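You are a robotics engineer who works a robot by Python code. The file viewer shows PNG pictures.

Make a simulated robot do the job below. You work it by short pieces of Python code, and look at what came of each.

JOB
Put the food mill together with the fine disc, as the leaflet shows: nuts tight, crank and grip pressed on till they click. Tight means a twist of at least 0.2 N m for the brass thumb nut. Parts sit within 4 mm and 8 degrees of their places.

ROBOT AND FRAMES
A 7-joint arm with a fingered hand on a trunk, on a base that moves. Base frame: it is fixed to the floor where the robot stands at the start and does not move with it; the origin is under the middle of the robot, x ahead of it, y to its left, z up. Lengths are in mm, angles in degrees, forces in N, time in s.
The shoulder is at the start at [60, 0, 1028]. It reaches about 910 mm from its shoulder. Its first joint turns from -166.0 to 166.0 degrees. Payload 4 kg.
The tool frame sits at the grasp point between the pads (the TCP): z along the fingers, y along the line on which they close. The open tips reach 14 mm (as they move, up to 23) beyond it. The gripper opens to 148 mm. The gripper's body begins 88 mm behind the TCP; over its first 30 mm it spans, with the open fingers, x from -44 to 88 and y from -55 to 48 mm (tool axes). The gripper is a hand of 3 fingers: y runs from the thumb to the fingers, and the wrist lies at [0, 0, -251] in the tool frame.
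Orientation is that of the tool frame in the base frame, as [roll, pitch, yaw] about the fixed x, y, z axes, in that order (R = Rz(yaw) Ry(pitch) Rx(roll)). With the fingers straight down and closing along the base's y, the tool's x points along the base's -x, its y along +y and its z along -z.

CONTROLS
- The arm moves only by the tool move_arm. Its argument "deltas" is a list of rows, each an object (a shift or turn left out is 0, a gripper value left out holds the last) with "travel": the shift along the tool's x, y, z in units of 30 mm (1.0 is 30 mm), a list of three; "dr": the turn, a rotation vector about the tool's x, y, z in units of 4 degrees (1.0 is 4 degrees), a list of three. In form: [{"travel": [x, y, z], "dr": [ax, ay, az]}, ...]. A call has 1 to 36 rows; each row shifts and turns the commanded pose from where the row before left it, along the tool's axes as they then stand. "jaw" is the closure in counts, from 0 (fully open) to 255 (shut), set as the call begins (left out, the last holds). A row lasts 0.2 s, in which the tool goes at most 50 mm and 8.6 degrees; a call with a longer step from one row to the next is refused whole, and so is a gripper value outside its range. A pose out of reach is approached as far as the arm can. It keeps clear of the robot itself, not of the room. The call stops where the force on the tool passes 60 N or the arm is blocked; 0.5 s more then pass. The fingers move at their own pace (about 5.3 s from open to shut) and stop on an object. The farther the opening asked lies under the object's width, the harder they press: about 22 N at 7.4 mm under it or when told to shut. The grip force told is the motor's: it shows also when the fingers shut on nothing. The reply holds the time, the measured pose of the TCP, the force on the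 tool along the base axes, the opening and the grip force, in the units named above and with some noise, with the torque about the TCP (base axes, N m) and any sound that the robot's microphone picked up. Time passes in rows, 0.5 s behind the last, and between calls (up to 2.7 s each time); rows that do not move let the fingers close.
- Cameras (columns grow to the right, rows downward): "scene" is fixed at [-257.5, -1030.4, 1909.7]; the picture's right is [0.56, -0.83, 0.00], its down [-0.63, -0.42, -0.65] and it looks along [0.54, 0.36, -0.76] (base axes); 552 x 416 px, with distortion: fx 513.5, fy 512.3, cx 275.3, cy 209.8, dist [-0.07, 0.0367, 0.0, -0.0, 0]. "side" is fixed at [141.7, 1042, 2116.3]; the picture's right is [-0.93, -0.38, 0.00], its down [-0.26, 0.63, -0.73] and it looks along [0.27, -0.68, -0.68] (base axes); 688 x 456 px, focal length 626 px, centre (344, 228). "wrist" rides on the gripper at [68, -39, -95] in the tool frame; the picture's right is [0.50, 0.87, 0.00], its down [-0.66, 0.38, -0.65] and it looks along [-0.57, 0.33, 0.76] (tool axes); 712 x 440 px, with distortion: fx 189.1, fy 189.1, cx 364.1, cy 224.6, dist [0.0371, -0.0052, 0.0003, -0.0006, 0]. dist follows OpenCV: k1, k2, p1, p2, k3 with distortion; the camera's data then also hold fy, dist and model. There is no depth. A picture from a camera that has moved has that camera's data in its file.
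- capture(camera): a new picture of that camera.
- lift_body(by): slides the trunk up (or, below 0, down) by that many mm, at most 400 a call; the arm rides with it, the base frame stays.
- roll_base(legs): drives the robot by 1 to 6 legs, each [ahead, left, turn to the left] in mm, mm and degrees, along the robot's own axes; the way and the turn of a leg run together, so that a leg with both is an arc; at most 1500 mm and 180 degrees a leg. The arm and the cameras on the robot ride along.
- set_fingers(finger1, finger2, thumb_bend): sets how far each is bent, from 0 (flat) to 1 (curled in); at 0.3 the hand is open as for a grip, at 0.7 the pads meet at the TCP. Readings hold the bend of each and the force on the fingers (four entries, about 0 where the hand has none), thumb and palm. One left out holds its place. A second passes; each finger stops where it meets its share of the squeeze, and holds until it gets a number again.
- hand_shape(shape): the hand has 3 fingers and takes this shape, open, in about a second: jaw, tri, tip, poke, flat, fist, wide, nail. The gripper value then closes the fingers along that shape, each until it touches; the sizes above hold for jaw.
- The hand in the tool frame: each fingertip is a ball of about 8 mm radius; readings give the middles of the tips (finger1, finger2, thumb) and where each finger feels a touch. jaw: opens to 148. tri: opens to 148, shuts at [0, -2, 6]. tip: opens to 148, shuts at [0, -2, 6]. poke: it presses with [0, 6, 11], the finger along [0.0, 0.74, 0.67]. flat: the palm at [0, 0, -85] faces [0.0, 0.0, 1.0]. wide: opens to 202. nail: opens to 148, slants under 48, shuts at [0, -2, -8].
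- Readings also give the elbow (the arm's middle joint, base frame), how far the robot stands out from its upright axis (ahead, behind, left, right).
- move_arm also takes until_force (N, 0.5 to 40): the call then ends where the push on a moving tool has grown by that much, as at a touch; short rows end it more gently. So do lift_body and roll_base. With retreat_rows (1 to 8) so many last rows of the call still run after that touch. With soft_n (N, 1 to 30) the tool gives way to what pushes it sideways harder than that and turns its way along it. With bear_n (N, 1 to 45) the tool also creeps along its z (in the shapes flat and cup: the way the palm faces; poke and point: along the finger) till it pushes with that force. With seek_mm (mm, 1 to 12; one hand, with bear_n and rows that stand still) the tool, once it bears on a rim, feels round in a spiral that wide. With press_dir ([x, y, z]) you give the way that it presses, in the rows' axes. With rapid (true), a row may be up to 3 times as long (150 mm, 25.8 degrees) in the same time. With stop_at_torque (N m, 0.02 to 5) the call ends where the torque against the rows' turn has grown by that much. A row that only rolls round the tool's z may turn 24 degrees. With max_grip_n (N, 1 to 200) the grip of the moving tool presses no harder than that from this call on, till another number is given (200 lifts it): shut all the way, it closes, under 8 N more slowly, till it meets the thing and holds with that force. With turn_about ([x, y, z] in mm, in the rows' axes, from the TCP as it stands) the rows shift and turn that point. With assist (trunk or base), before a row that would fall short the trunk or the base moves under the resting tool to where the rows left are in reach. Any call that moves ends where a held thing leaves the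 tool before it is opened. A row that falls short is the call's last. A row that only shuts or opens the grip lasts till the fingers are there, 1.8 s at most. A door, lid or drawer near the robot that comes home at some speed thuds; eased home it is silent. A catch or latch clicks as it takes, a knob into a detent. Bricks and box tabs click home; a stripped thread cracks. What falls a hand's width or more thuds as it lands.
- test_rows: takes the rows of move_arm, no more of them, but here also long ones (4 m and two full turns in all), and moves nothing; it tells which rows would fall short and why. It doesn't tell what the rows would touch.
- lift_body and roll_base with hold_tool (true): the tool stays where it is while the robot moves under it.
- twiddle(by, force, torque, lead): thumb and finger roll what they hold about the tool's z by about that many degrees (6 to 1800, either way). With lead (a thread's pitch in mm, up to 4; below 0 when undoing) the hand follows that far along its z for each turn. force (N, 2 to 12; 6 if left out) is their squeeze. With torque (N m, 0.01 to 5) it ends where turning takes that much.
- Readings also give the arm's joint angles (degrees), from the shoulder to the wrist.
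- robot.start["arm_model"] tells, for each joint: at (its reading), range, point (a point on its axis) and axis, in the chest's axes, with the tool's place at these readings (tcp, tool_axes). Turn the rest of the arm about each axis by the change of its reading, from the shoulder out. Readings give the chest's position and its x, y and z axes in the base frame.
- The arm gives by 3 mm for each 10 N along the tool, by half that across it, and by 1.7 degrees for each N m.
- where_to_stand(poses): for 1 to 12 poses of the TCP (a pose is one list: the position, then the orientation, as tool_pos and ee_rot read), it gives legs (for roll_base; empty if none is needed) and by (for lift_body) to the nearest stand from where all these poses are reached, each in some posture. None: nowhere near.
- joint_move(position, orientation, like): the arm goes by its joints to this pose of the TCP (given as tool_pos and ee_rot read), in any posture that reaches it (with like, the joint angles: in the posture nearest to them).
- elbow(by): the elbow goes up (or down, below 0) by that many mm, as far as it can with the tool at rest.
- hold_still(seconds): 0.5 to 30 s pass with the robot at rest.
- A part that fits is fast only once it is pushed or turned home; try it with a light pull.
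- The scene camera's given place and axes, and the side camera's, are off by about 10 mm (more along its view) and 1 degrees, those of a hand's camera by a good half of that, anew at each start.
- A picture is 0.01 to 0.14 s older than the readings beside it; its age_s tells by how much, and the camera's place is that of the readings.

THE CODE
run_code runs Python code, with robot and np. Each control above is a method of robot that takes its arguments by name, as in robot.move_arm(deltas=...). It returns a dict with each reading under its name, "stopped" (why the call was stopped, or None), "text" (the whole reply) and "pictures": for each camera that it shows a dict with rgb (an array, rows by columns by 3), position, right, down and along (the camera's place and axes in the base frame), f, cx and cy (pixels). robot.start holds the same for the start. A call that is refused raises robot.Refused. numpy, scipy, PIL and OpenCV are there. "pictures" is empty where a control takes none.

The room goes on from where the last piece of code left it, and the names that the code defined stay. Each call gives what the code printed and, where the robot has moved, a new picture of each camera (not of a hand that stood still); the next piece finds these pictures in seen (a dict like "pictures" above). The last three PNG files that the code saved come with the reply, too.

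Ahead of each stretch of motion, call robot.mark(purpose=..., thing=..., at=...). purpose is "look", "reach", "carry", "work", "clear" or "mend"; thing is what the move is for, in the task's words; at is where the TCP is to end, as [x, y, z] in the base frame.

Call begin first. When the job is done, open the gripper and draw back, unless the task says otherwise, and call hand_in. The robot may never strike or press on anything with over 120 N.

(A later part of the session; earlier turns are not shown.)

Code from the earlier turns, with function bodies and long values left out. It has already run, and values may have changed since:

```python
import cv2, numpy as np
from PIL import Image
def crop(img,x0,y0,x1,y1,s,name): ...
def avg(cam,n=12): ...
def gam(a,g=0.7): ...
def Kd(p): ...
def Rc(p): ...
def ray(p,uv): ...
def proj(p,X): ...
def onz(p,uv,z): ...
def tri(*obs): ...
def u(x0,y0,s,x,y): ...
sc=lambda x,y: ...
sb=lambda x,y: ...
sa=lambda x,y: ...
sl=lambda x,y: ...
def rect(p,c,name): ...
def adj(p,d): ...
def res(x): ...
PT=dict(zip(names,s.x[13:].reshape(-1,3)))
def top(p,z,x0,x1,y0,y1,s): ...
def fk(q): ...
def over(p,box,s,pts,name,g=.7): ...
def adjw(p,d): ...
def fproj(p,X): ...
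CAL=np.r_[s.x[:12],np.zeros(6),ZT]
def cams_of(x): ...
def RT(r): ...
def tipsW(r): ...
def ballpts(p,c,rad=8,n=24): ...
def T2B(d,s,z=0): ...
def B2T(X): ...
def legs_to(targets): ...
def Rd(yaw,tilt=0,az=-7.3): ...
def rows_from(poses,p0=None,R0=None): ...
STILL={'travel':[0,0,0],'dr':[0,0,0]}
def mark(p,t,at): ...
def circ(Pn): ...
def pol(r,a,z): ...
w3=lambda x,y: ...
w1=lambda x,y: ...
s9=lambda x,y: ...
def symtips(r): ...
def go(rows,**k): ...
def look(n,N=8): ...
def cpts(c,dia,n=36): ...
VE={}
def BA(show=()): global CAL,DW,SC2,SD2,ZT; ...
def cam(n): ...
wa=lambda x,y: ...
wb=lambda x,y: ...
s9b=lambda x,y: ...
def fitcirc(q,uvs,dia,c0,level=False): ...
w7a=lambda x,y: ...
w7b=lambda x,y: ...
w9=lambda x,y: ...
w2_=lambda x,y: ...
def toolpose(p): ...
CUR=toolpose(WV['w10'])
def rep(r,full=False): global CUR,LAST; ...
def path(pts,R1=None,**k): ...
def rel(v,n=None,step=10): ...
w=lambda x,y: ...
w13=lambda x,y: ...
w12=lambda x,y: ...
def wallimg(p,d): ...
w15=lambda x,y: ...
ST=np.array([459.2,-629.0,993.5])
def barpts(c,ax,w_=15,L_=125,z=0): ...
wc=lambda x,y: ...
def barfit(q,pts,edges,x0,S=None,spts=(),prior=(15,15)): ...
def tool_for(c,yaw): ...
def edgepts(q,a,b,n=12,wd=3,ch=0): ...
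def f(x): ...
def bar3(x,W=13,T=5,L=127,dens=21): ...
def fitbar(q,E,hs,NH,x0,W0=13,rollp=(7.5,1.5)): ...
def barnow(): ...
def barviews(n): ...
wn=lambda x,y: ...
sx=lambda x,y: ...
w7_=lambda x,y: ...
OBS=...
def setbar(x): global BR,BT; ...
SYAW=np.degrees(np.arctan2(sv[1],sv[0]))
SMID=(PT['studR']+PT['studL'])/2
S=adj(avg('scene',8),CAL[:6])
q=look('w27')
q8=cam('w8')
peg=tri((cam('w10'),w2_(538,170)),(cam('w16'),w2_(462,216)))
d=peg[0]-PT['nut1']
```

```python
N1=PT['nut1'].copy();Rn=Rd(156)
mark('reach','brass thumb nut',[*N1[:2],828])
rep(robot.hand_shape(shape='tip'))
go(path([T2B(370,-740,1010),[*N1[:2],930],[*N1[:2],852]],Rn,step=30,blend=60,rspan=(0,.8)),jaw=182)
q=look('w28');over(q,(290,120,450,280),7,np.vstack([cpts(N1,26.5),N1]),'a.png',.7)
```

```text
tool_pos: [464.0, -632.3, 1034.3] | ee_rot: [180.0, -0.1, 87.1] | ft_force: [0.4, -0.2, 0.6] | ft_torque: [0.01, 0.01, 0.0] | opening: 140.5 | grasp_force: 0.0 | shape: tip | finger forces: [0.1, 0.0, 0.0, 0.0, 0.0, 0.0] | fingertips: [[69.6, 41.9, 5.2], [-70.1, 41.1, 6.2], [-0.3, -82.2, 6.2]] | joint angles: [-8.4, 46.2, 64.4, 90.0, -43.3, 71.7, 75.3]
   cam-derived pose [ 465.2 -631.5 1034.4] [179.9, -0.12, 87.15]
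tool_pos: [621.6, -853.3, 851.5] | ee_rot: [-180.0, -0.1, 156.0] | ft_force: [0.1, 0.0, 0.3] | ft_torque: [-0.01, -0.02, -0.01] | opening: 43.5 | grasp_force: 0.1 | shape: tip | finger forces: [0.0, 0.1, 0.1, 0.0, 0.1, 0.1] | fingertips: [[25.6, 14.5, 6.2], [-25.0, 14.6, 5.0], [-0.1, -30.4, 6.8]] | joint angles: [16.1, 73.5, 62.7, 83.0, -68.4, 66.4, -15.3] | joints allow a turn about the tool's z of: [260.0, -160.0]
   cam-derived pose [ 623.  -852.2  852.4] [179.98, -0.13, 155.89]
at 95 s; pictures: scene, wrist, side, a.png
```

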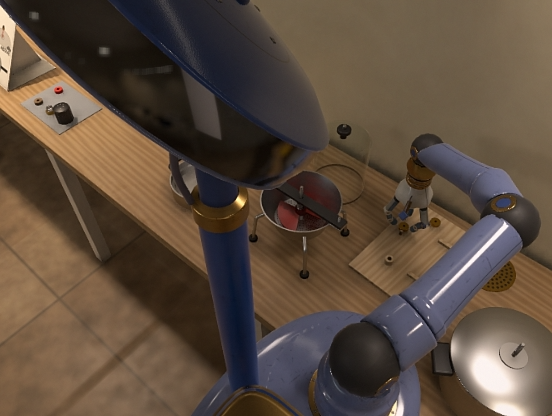

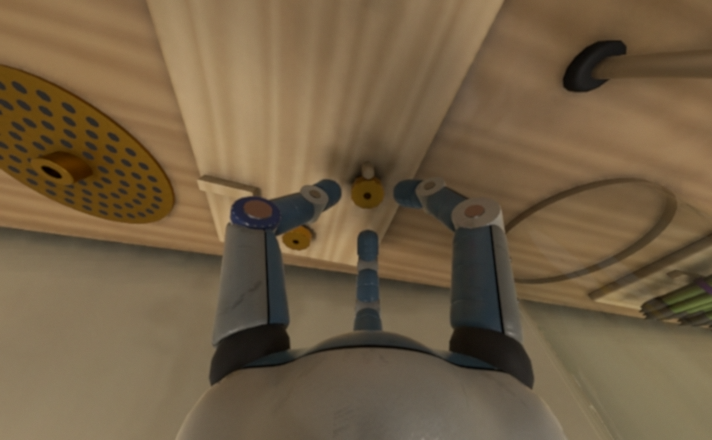

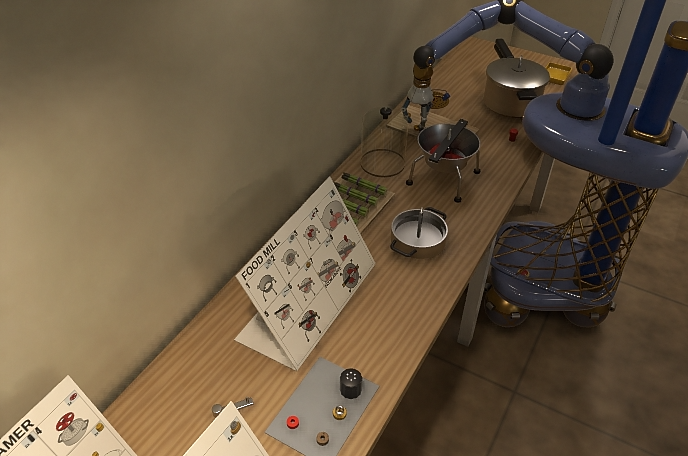

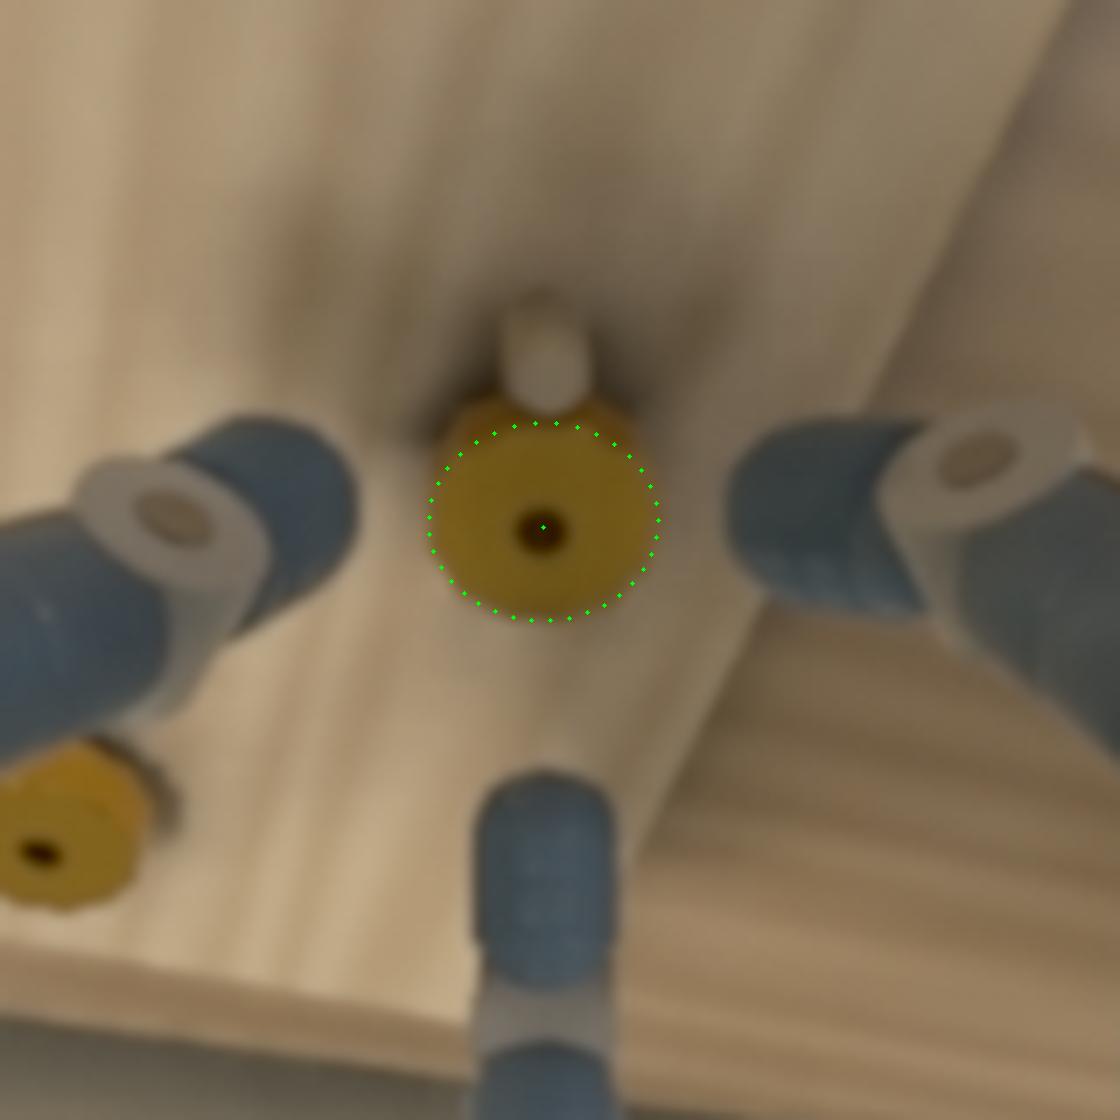

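```python
wz=lambda x,y:u(290,120,7,x,y)
n=onz(q,wz(541,532),N1[2]);print(n,onz(q,wz(41,853),N1[2]))
go(path([[*n[:2],832]],Rn,step=8)+rel([0,0,-6],4),until_force=1.5,jaw=192)
mark('work','brass thumb nut',CUR[0])
rep(robot.move_arm(deltas=[STILL],jaw=255,max_grip_n=9))
q=look('w29');over(q,(290,120,450,280),7,np.vstack([cpts(N1,26.5),N1]),'a.png',.7)
```

```text
[ 622.5 -852.7  825.6] [ 683.  -917.9  825.6]
tool_pos: [620.3, -854.6, 826.9] | ee_rot: [-179.9, 0.0, 155.9] | ft_force: [0.0, 0.1, 0.6] | ft_torque: [-0.01, -0.01, 0.0] | opening: 36.0 | grasp_force: 0.2 | shape: tip | finger forces: [0.1, 0.0, 0.1, 0.1, 1.1, 0.1] | fingertips: [[21.4, 13.8, 6.2], [-22.1, 13.7, 5.7], [-0.3, -25.4, 5.9]] | touch: [-, -, [0.0, -28.3, 14.9]] | joint angles: [15.5, 75.3, 60.6, 82.7, -69.7, 64.1, -14.9] | joints allow a turn about the tool's z of: [260.0, -160.0] | stopped in row 8: the force on the tool changed by as much as was asked; the commanded pose now lies on the row's line, as far along as the tool got
   cam-derived pose [ 620.9 -854.5  828. ] [179.96, -0.14, 155.83]
tool_pos: [620.3, -854.4, 826.8] | ee_rot: [180.0, 0.0, 155.9] | ft_force: [0.3, 0.4, 0.7] | mean force: [-0.12, -0.26, 1.48] | ft_torque: [0.01, 0.02, -0.01] | opening: 21.2 | grasp_force: 8.9 | shape: tip | finger forces: [8.1, 6.5, 0.0, 0.0, 6.3, 0.0] | fingertips: [[15.2, 10.1, 5.4], [-16.1, 9.0, 5.8], [0.4, -17.4, 5.7]] | touch: [[12.0, 7.0, 7.8], [-11.1, 7.6, 5.9], [0.6, -11.5, 6.1]] | joint angles: [15.5, 75.3, 60.6, 82.7, -69.7, 64.0, -15.0] | joints allow a turn about the tool's z of: [260.0, -160.0]
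   cam-derived pose [ 621.  -854.3  827.9] [179.9, -0.15, 155.84]
at 98 s; pictures: scene, wrist, side, a.png
```

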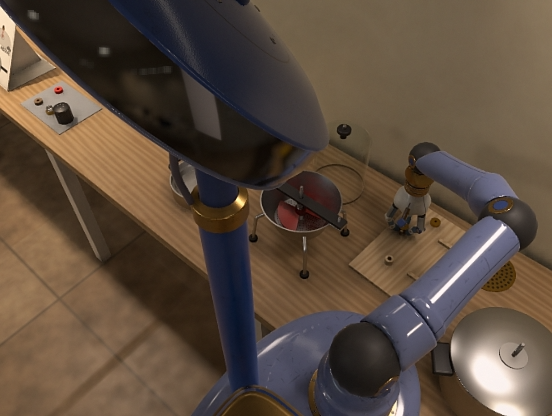

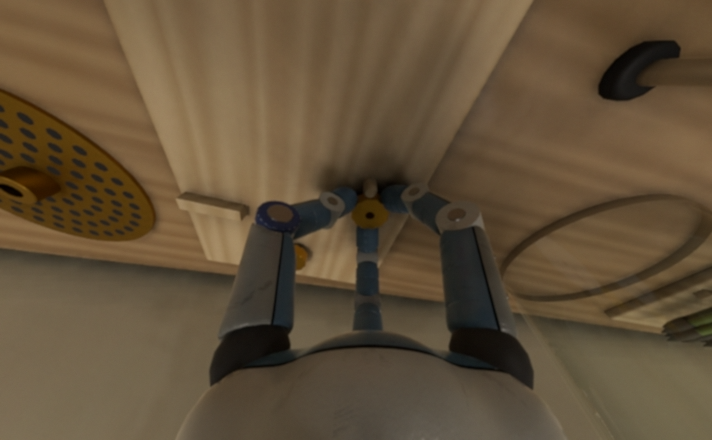

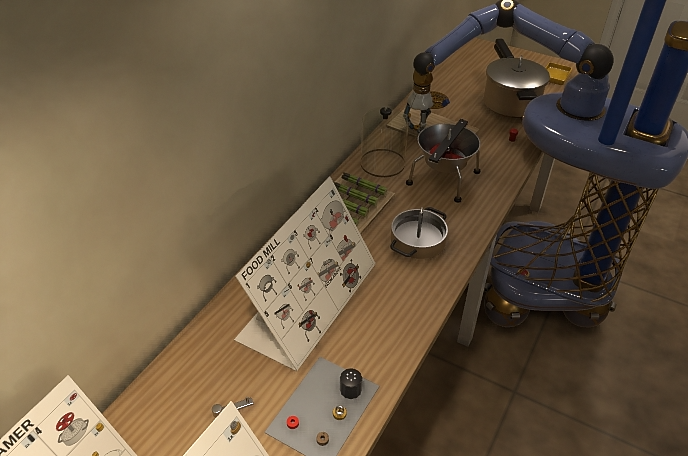

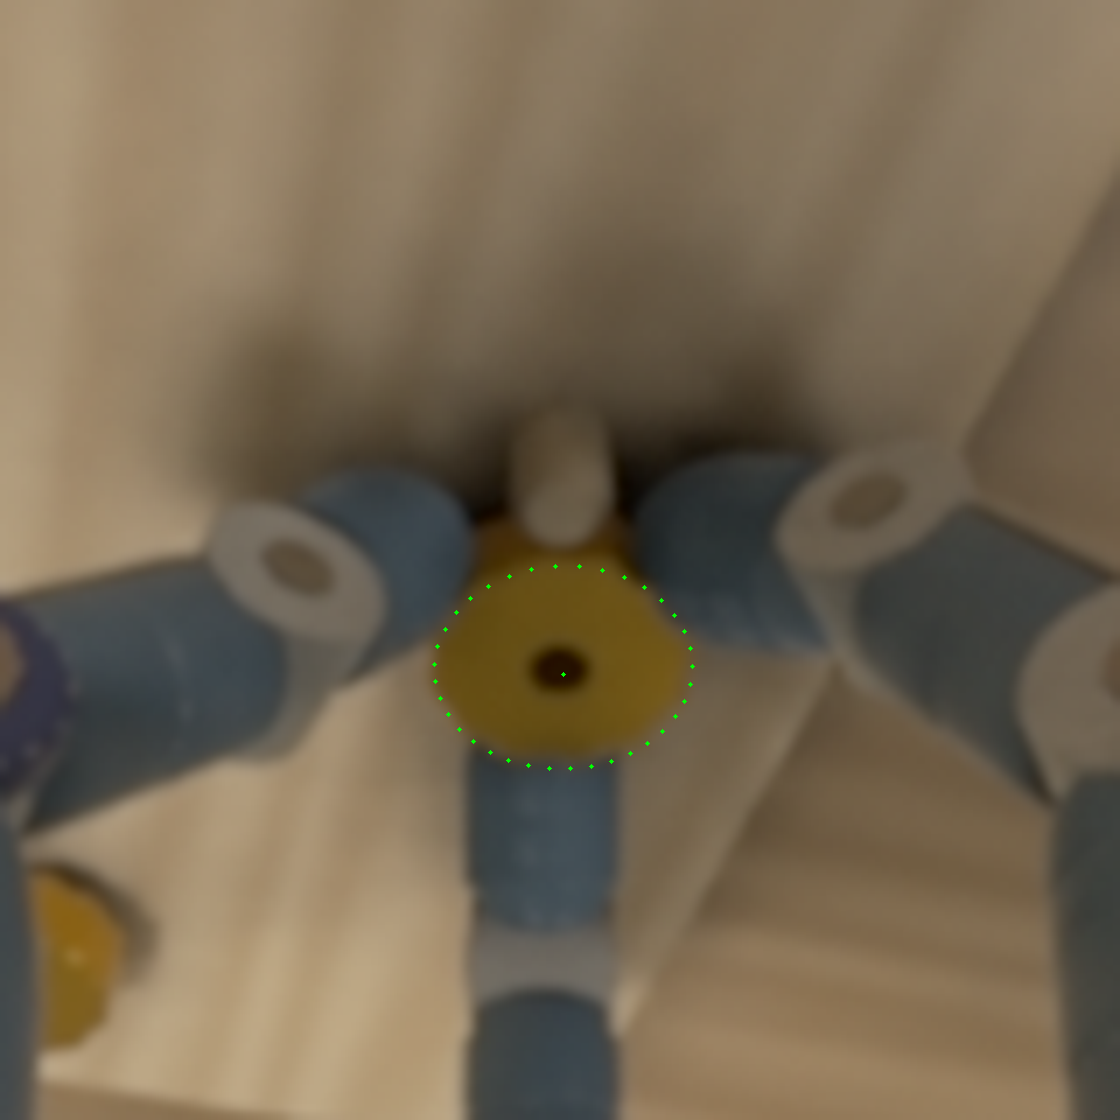

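```python
SL=PT['studLtop'].copy();mark('carry','brass thumb nut',SL+[0,0,14])
c0=CUR[0].copy()
rows=rel([.5,0,16],2)+path([c0+[0,0,70],T2B(330,-700,1030),[*SL[:2],1050],[*SL[:2],1014]],Rn,p0=c0+[.5,0,16],step=36,blend=40)
go(rows)
q=look('w30');over(q,(290,100,450,260),7,np.vstack([cpts(CUR[0]-[0,0,2.3],26),CUR[0]-[0,0,2.3],SL,[*SL[:2],957.5]]),'a.png',.7)
S_=adj(avg('side',8),CAL[6:12]);over(S_,(405,115,470,180),14,np.vstack([SL,CUR[0]-[0,0,2.3]]),'b.png')
```

```text
tool_pos: [472.2, -519.2, 1011.9] | ee_rot: [-179.9, 0.2, 155.9] | ft_force: [-0.8, 0.1, -1.0] | ft_torque: [0.01, 0.01, -0.02] | opening: 22.4 | grasp_force: 8.8 | shape: tip | finger forces: [9.3, 7.9, 0.0, 0.1, 7.0, 0.1] | fingertips: [[17.0, 9.7, 5.4], [-15.9, 9.6, 4.7], [-0.3, -17.2, 5.3]] | touch: [[12.4, 7.2, 4.7], [-11.6, 7.8, 4.6], [1.0, -11.6, 5.1]] | joint angles: [-27.4, 63.3, 67.8, 64.7, -56.5, 83.6, 11.3] | joints allow a turn about the tool's z of: [190.0, -190.0]
   cam-derived pose [ 471.4 -518.3 1010.6] [-179.86, 0.25, 155.94]
at 102 s; pictures: scene, wrist, side, a.png, b.png
```

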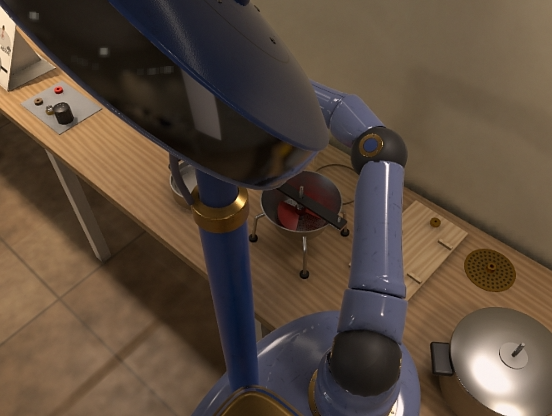

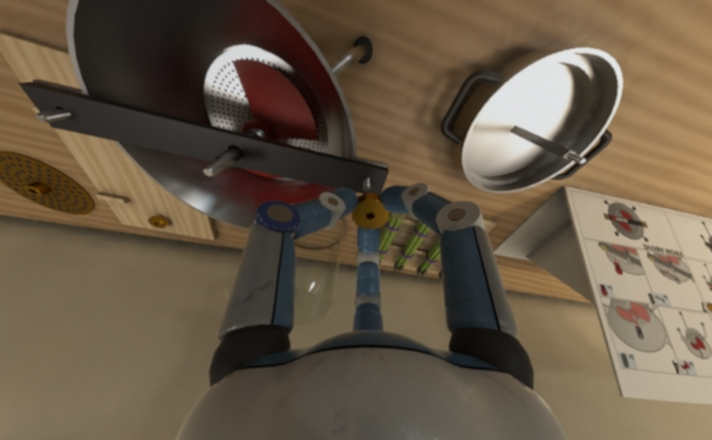

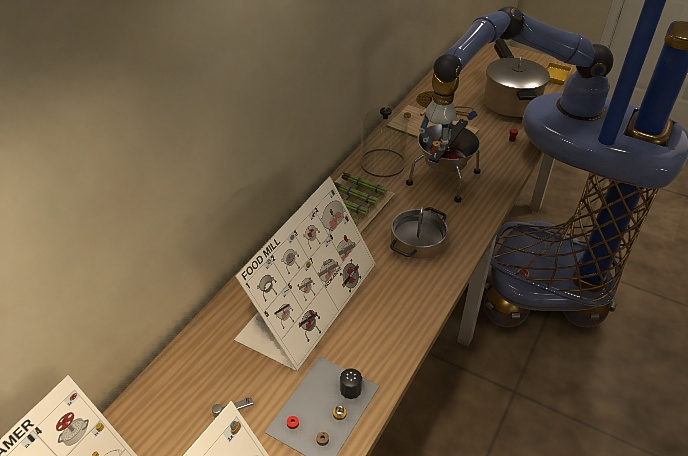

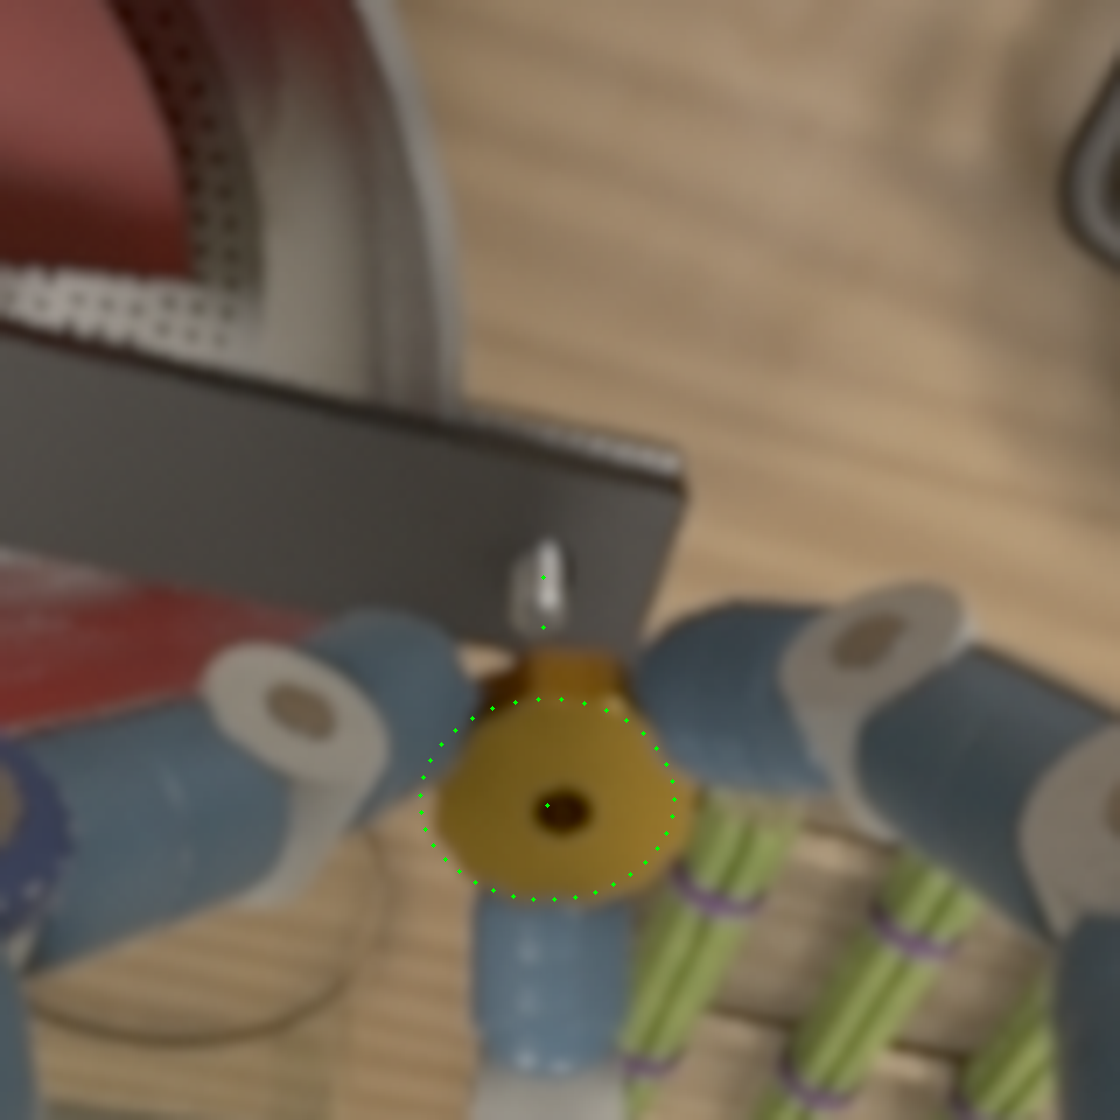

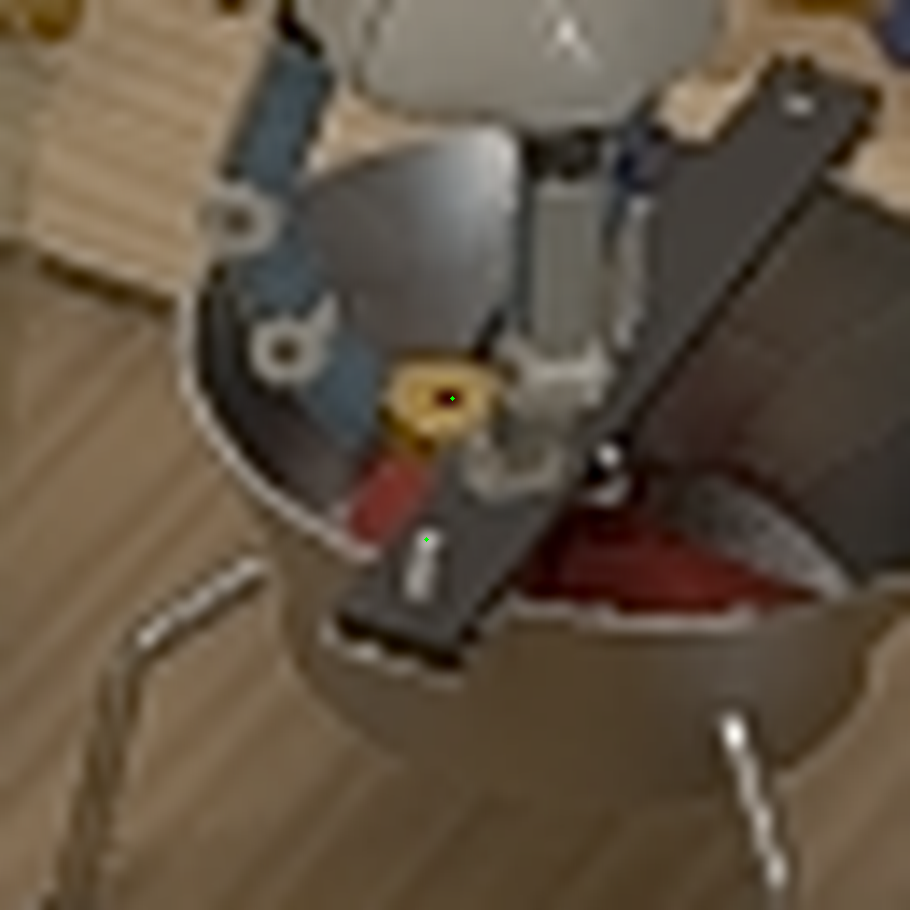

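```python
over(q,(20,80,260,240),5,[PT[k] for k in('studRtop','st','nut2')],'a.png',.7)
def leaf(p,name):
    TL,TR,BL=PT['leafTL'],PT['leafTR'],PT['leafBL'];a,b=np.meshgrid(np.linspace(.35,1,1000),np.linspace(0,1,1120));X=TL+a.reshape(-1,1)*(TR-TL)+b.reshape(-1,1)*(BL-TL)
    K,d=Kd(p);c=(X-p['position'])@Rc(p).T;A=c[:,0]/c[:,2];B=c[:,1]/c[:,2];r2=A*A+B*B;f=1+d[0]*r2+d[1]*r2*r2
    Image.fromarray(cv2.remap(np.asarray(p['rgb']).astype(np.uint8),(K[0,0]*A*f+K[0,2]).reshape(a.shape).astype(np.float32),(K[1,1]*B*f+K[1,2]).reshape(a.shape).astype(np.float32),cv2.INTER_LANCZOS4)).save(name)
leaf(q,'b.png')
over(q,(345,165,395,235),16,None,'c.png',.6)
```

```text
at 102 s; pictures: a.png, b.png, c.png
```

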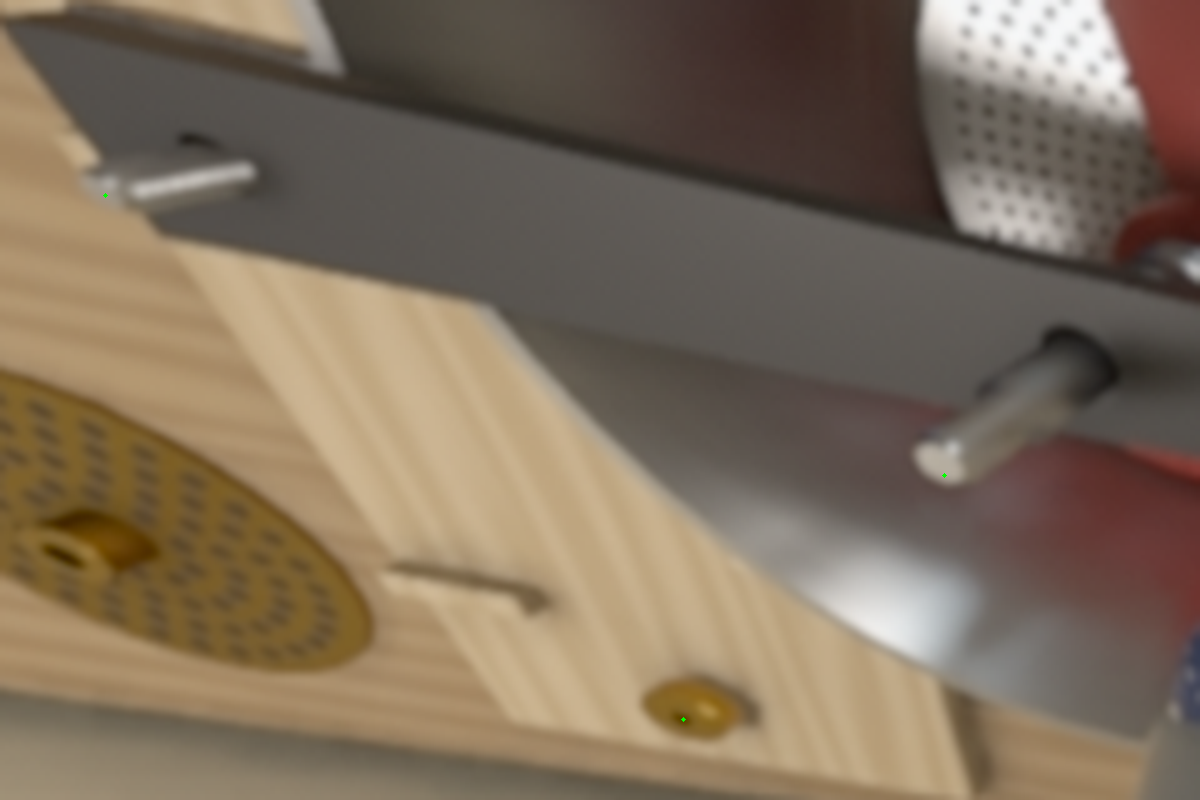

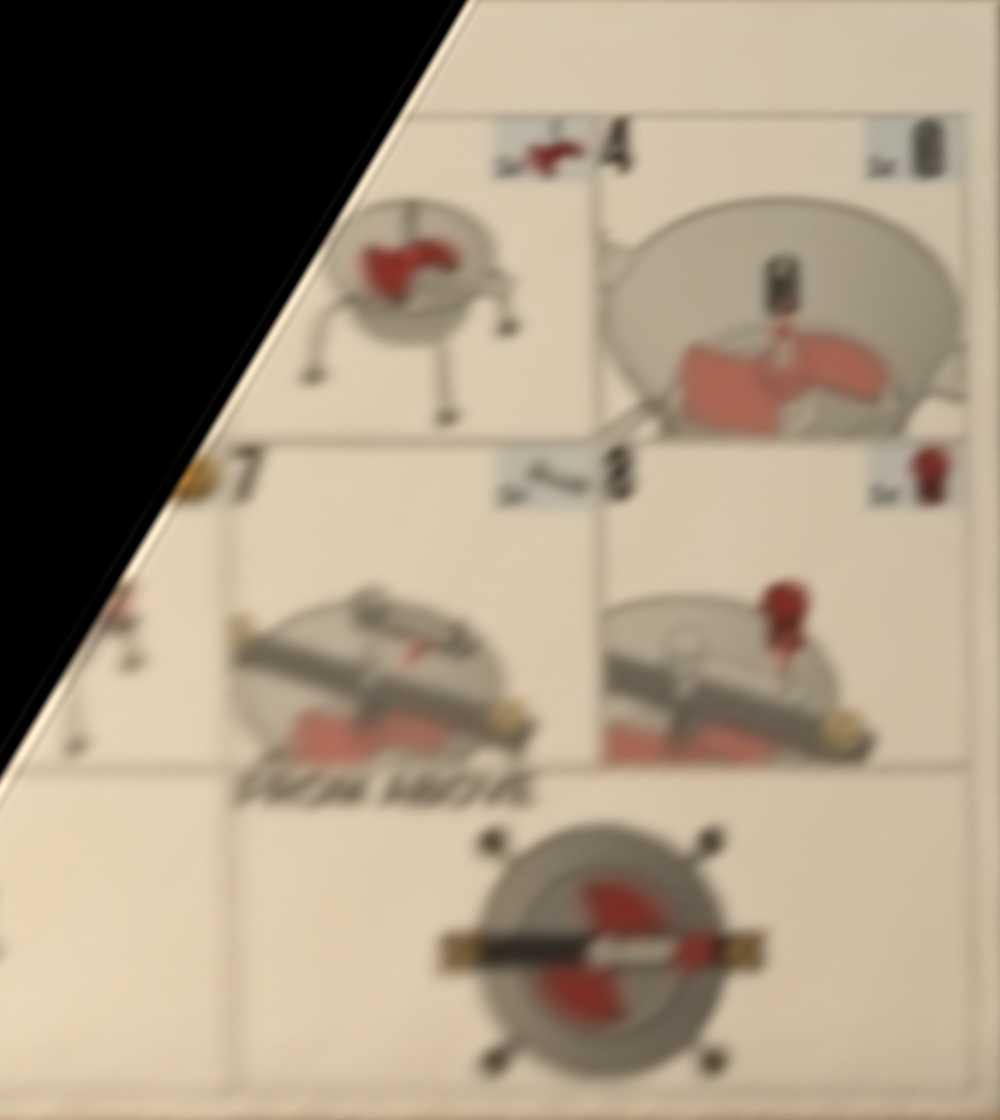

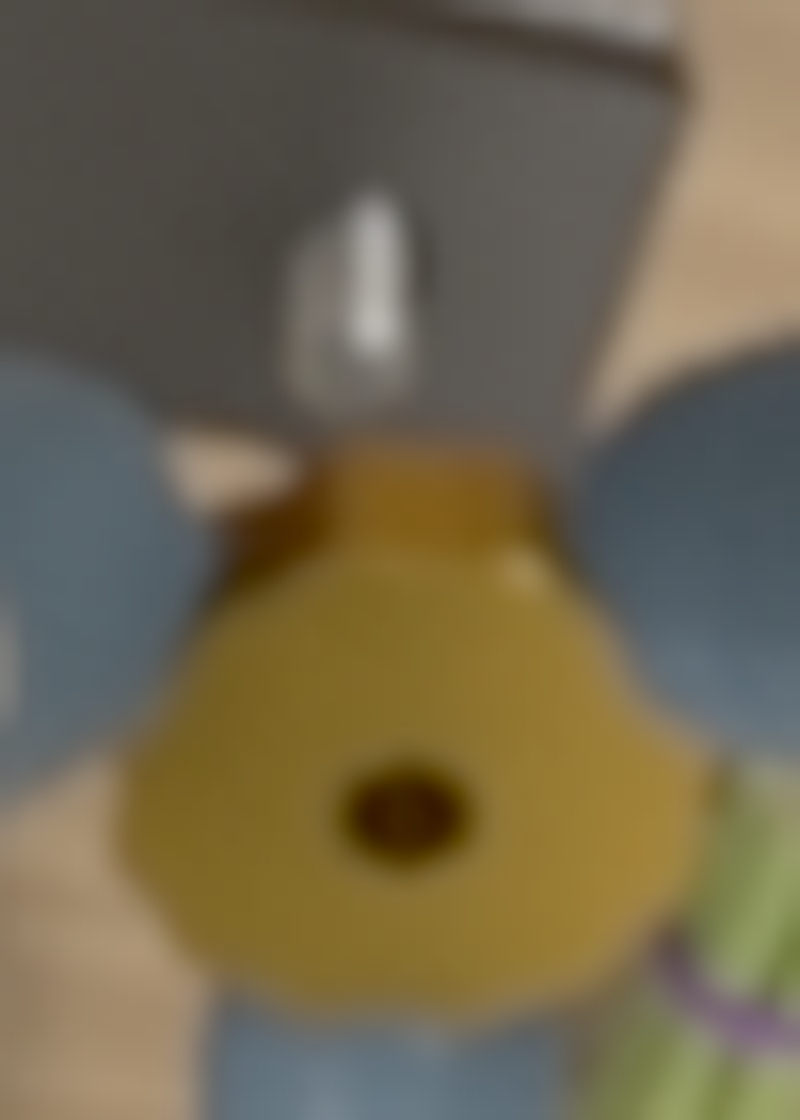

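```python
w16_=lambda x,y:u(345,165,16,x,y);w5=lambda x,y:u(20,80,5,x,y);w4=lambda x,y:u(230,0,4,x,y)
OBS+=[('studLtop','w30',w16_(347,383),.5),('studRtop','w30',w5(102,186),.7),('nut2','w30',w5(679,716),.5),('st2','w30',w5(940,462),.5),('brassdisc','w30',w5(60,555),.7),('leafTR','w30',(621.5,396.5),1),
('studLtop','w27',w4(942,90),.5),('st2','w27',w4(529,726),.5),('studRtop','w27',w4(333,955),.6),('holder','w27',w4(421,950),.5),('nut1','w27',w4(608,993),.5),('nut2','w27',w4(637,1077),.5),('studLtop','w24',wn(755,74),.6),('nut1','w24',wc(985,1004),.5),('nut1','w28',wz(541,532),.4),('nut2','w28',wz(41,853),.4)]
BA(('studLtop','studRtop','st2','nut1','nut2','w27','w28','w30'))
q=cam('w30');tz=CUR[0][2]+VE['w30'][2]
nut=onz(q,w16_(407,817),tz-2.3);stud=onz(q,w16_(347,383),PT['studLtop'][2]);d=stud-nut;print(nut,stud,d,'tcp',CUR[0]+VE['w30'][:3])
assert np.hypot(*d[:2])<4
go(rel([d[0],d[1],-16],4)+rel([0,0,-16],8),until_force=2)
q=look('w31');over(q,(290,120,450,280),7,np.vstack([cpts(CUR[0]-[0,0,2.3],26),CUR[0]-[0,0,2.3]]),'a.png',.7)
over(q,(0,80,260,280),5,[PT[k] for k in('studRtop','st2','nut2')],'c.png',.7)
S_=adj(avg('side',8),CAL[6:12]);over(S_,(405,115,470,180),14,np.vstack([PT['studLtop']+[0,0,10]]),'b.png')
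```

```text
cost 52.6 [4.71, 4.25, -15.28, -0.56, 1.04, -0.67, 3.21, -3.05, -9.22, -0.33, 0.25, 0.19, -1.23, 2.51, -11.43, -0.28, -0.53, -0.07, 800.59]
studLtop [ 473.1 -518.6  970.1] [ 240.6 -454.3  970.1]
studRtop [ 444.2 -740.5  970.1] [ 240.  -678.1  970.1]
st2 [ 458.8 -629.2  993.6] [ 240.5 -565.8  993.6]
nut1 [ 621.8 -852.6  825.7] [ 430.5 -766.7  825.7]
nut2 [ 682.  -917.4  825.7] [ 498.5 -823.3  825.7]
w27 [0.06, -0.6, 0.18, -0.07, -0.05, -0.02]
w28 [-0.38, 0.11, -0.35, 0.01, 0.02, 0.0]
w30 [0.36, 0.46, 0.45, -0.01, 0.01, 0.07]
[ 472.5 -516.  1008.8] [ 473.2 -518.8  970.1] [  0.7  -2.8 -38.6] tcp [ 471.7 -517.9 1011.1]
tool_pos: [471.4, -521.2, 978.4] | ee_rot: [-180.0, 0.2, 155.9] | ft_force: [0.1, 1.7, 0.0] | ft_torque: [-0.02, 0.01, -0.02] | opening: 22.4 | grasp_force: 9.1 | shape: tip | finger forces: [9.6, 7.7, 0.1, 0.0, 6.1, 0.1] | fingertips: [[15.9, 9.8, 6.3], [-15.9, 9.6, 4.7], [-0.3, -17.2, 5.3]] | touch: [[12.5, 6.7, 6.2], [-11.0, 8.7, 5.4], [1.4, -10.6, 5.4]] | joint angles: [-26.5, 64.9, 66.0, 67.7, -57.4, 79.6, 12.2] | joints allow a turn about the tool's z of: [210.0, -190.0]
   cam-derived pose [ 472.3 -521.6  979.6] [179.95, 0.13, 156.04]
at 106 s; pictures: scene, wrist, side, a.png, c.png, b.png
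```

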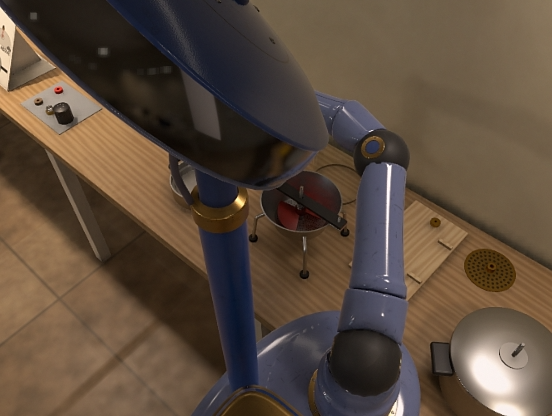

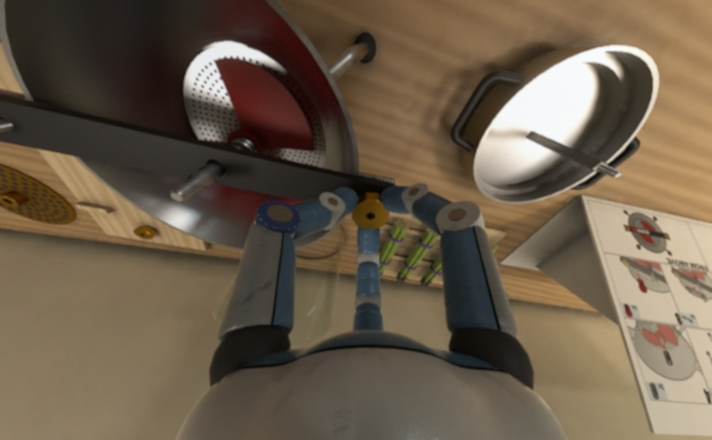

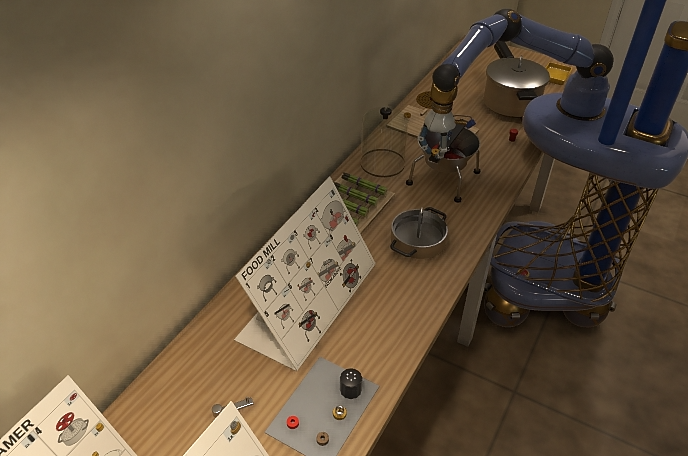

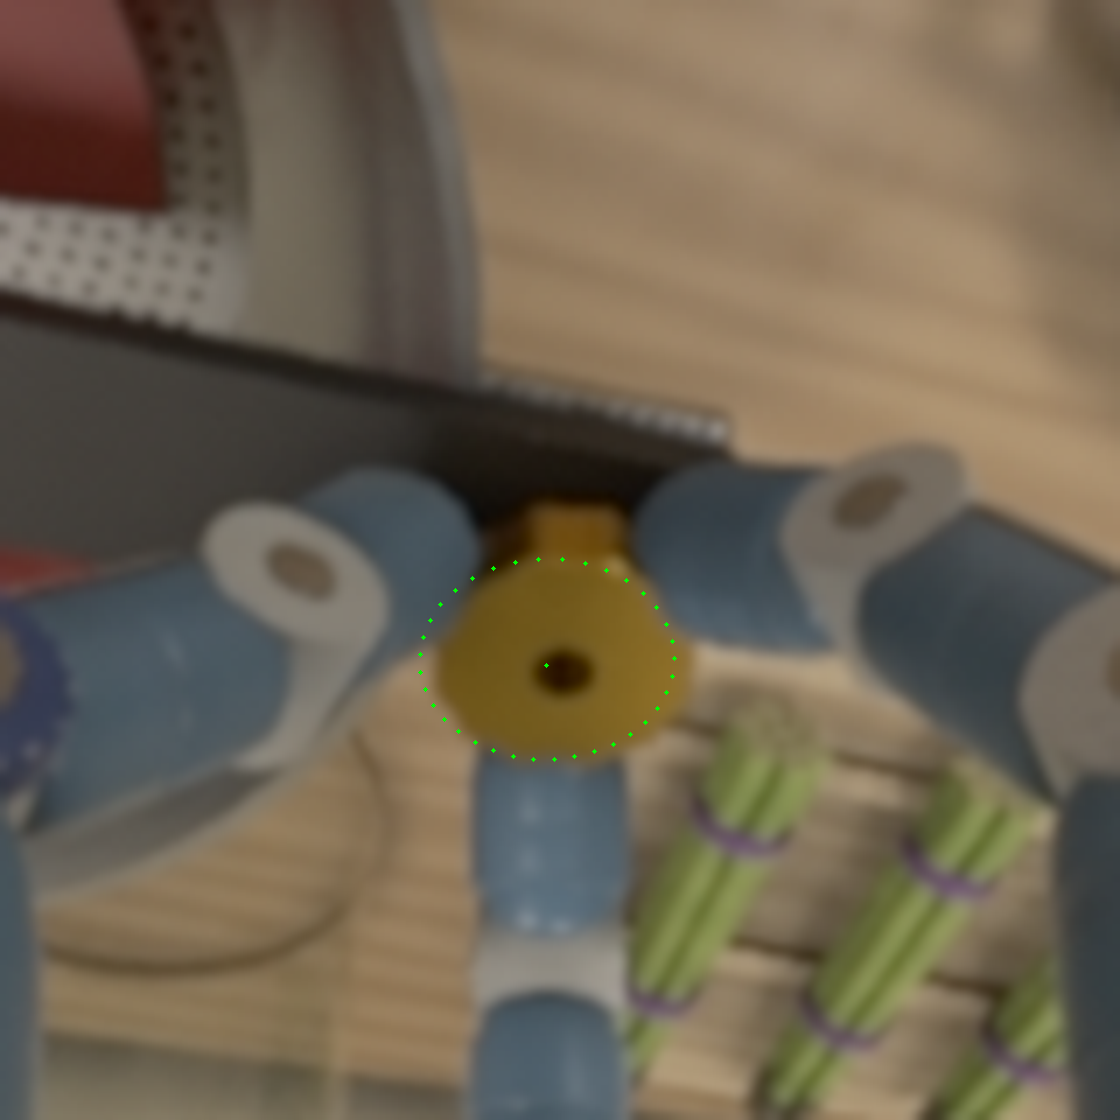

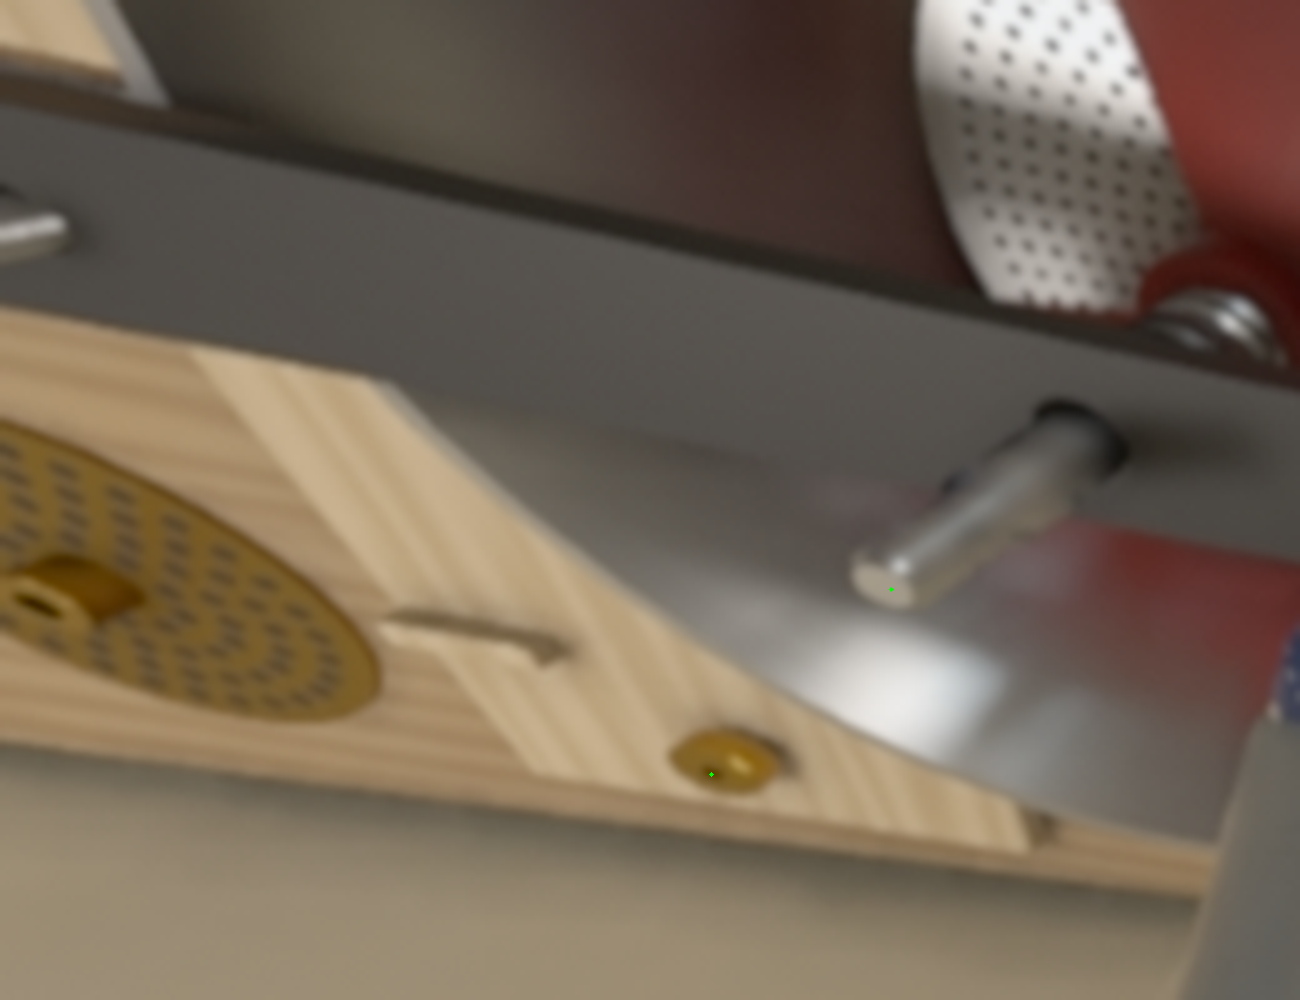

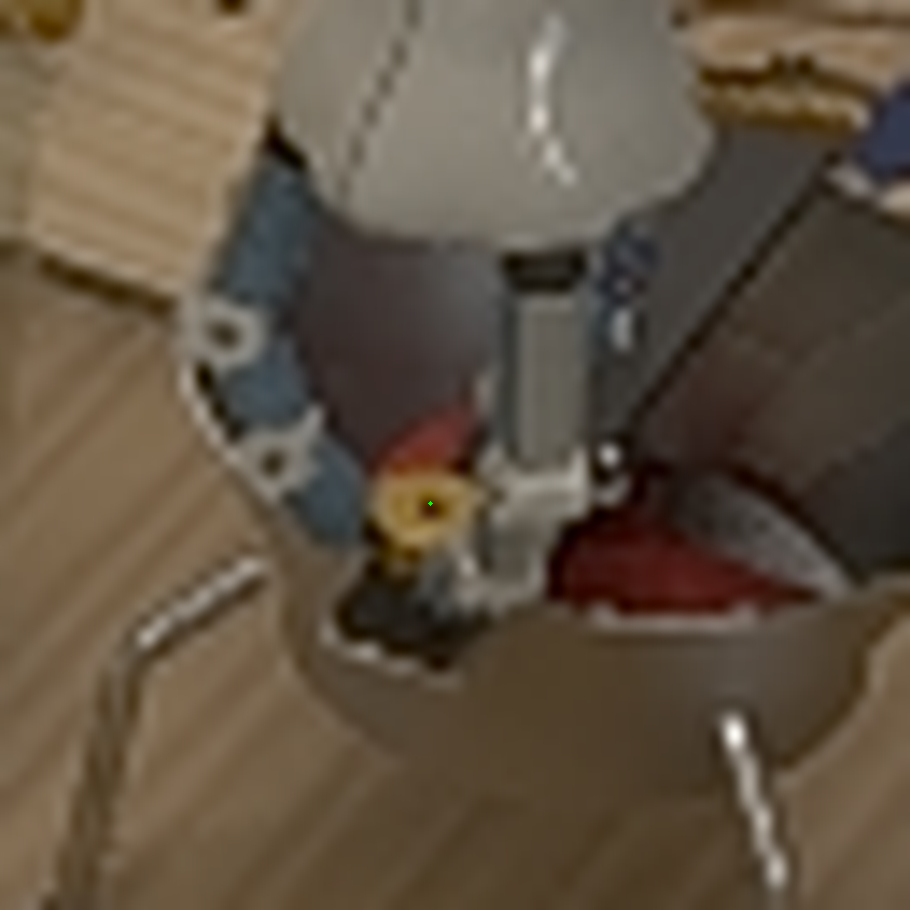

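```python
go(rel([.2,.8,-1.5],1)+rel([0,0,-7],7),until_force=2.5)
q=look('w32');over(q,(290,120,450,280),7,np.vstack([cpts(CUR[0]-[0,0,2.3],26),CUR[0]-[0,0,2.3]]),'a.png',.7)
```

```text
tool_pos: [471.2, -520.9, 975.6] | ee_rot: [-180.0, 0.2, 155.9] | ft_force: [-1.4, 0.1, 1.7] | ft_torque: [0.01, 0.03, 0.0] | opening: 22.4 | grasp_force: 9.1 | shape: tip | finger forces: [9.6, 7.3, 0.0, 0.1, 6.5, 0.0] | fingertips: [[15.9, 9.8, 6.3], [-15.9, 9.6, 4.7], [-0.3, -17.2, 5.3]] | touch: [[11.9, 7.0, 5.6], [-11.2, 7.0, 4.7], [0.8, -12.0, 5.1]] | joint angles: [-26.7, 65.2, 65.7, 67.6, -57.5, 79.3, 12.3] | joints allow a turn about the tool's z of: [210.0, -190.0] | stopped in row 5: the force on the tool changed by as much as was asked; the commanded pose now lies on the row's line, as far along as the tool got
   cam-derived pose [ 472.5 -521.1  976.7] [-179.93, 0.22, 155.91]
at 107 s; pictures: scene, wrist, side, a.png
```

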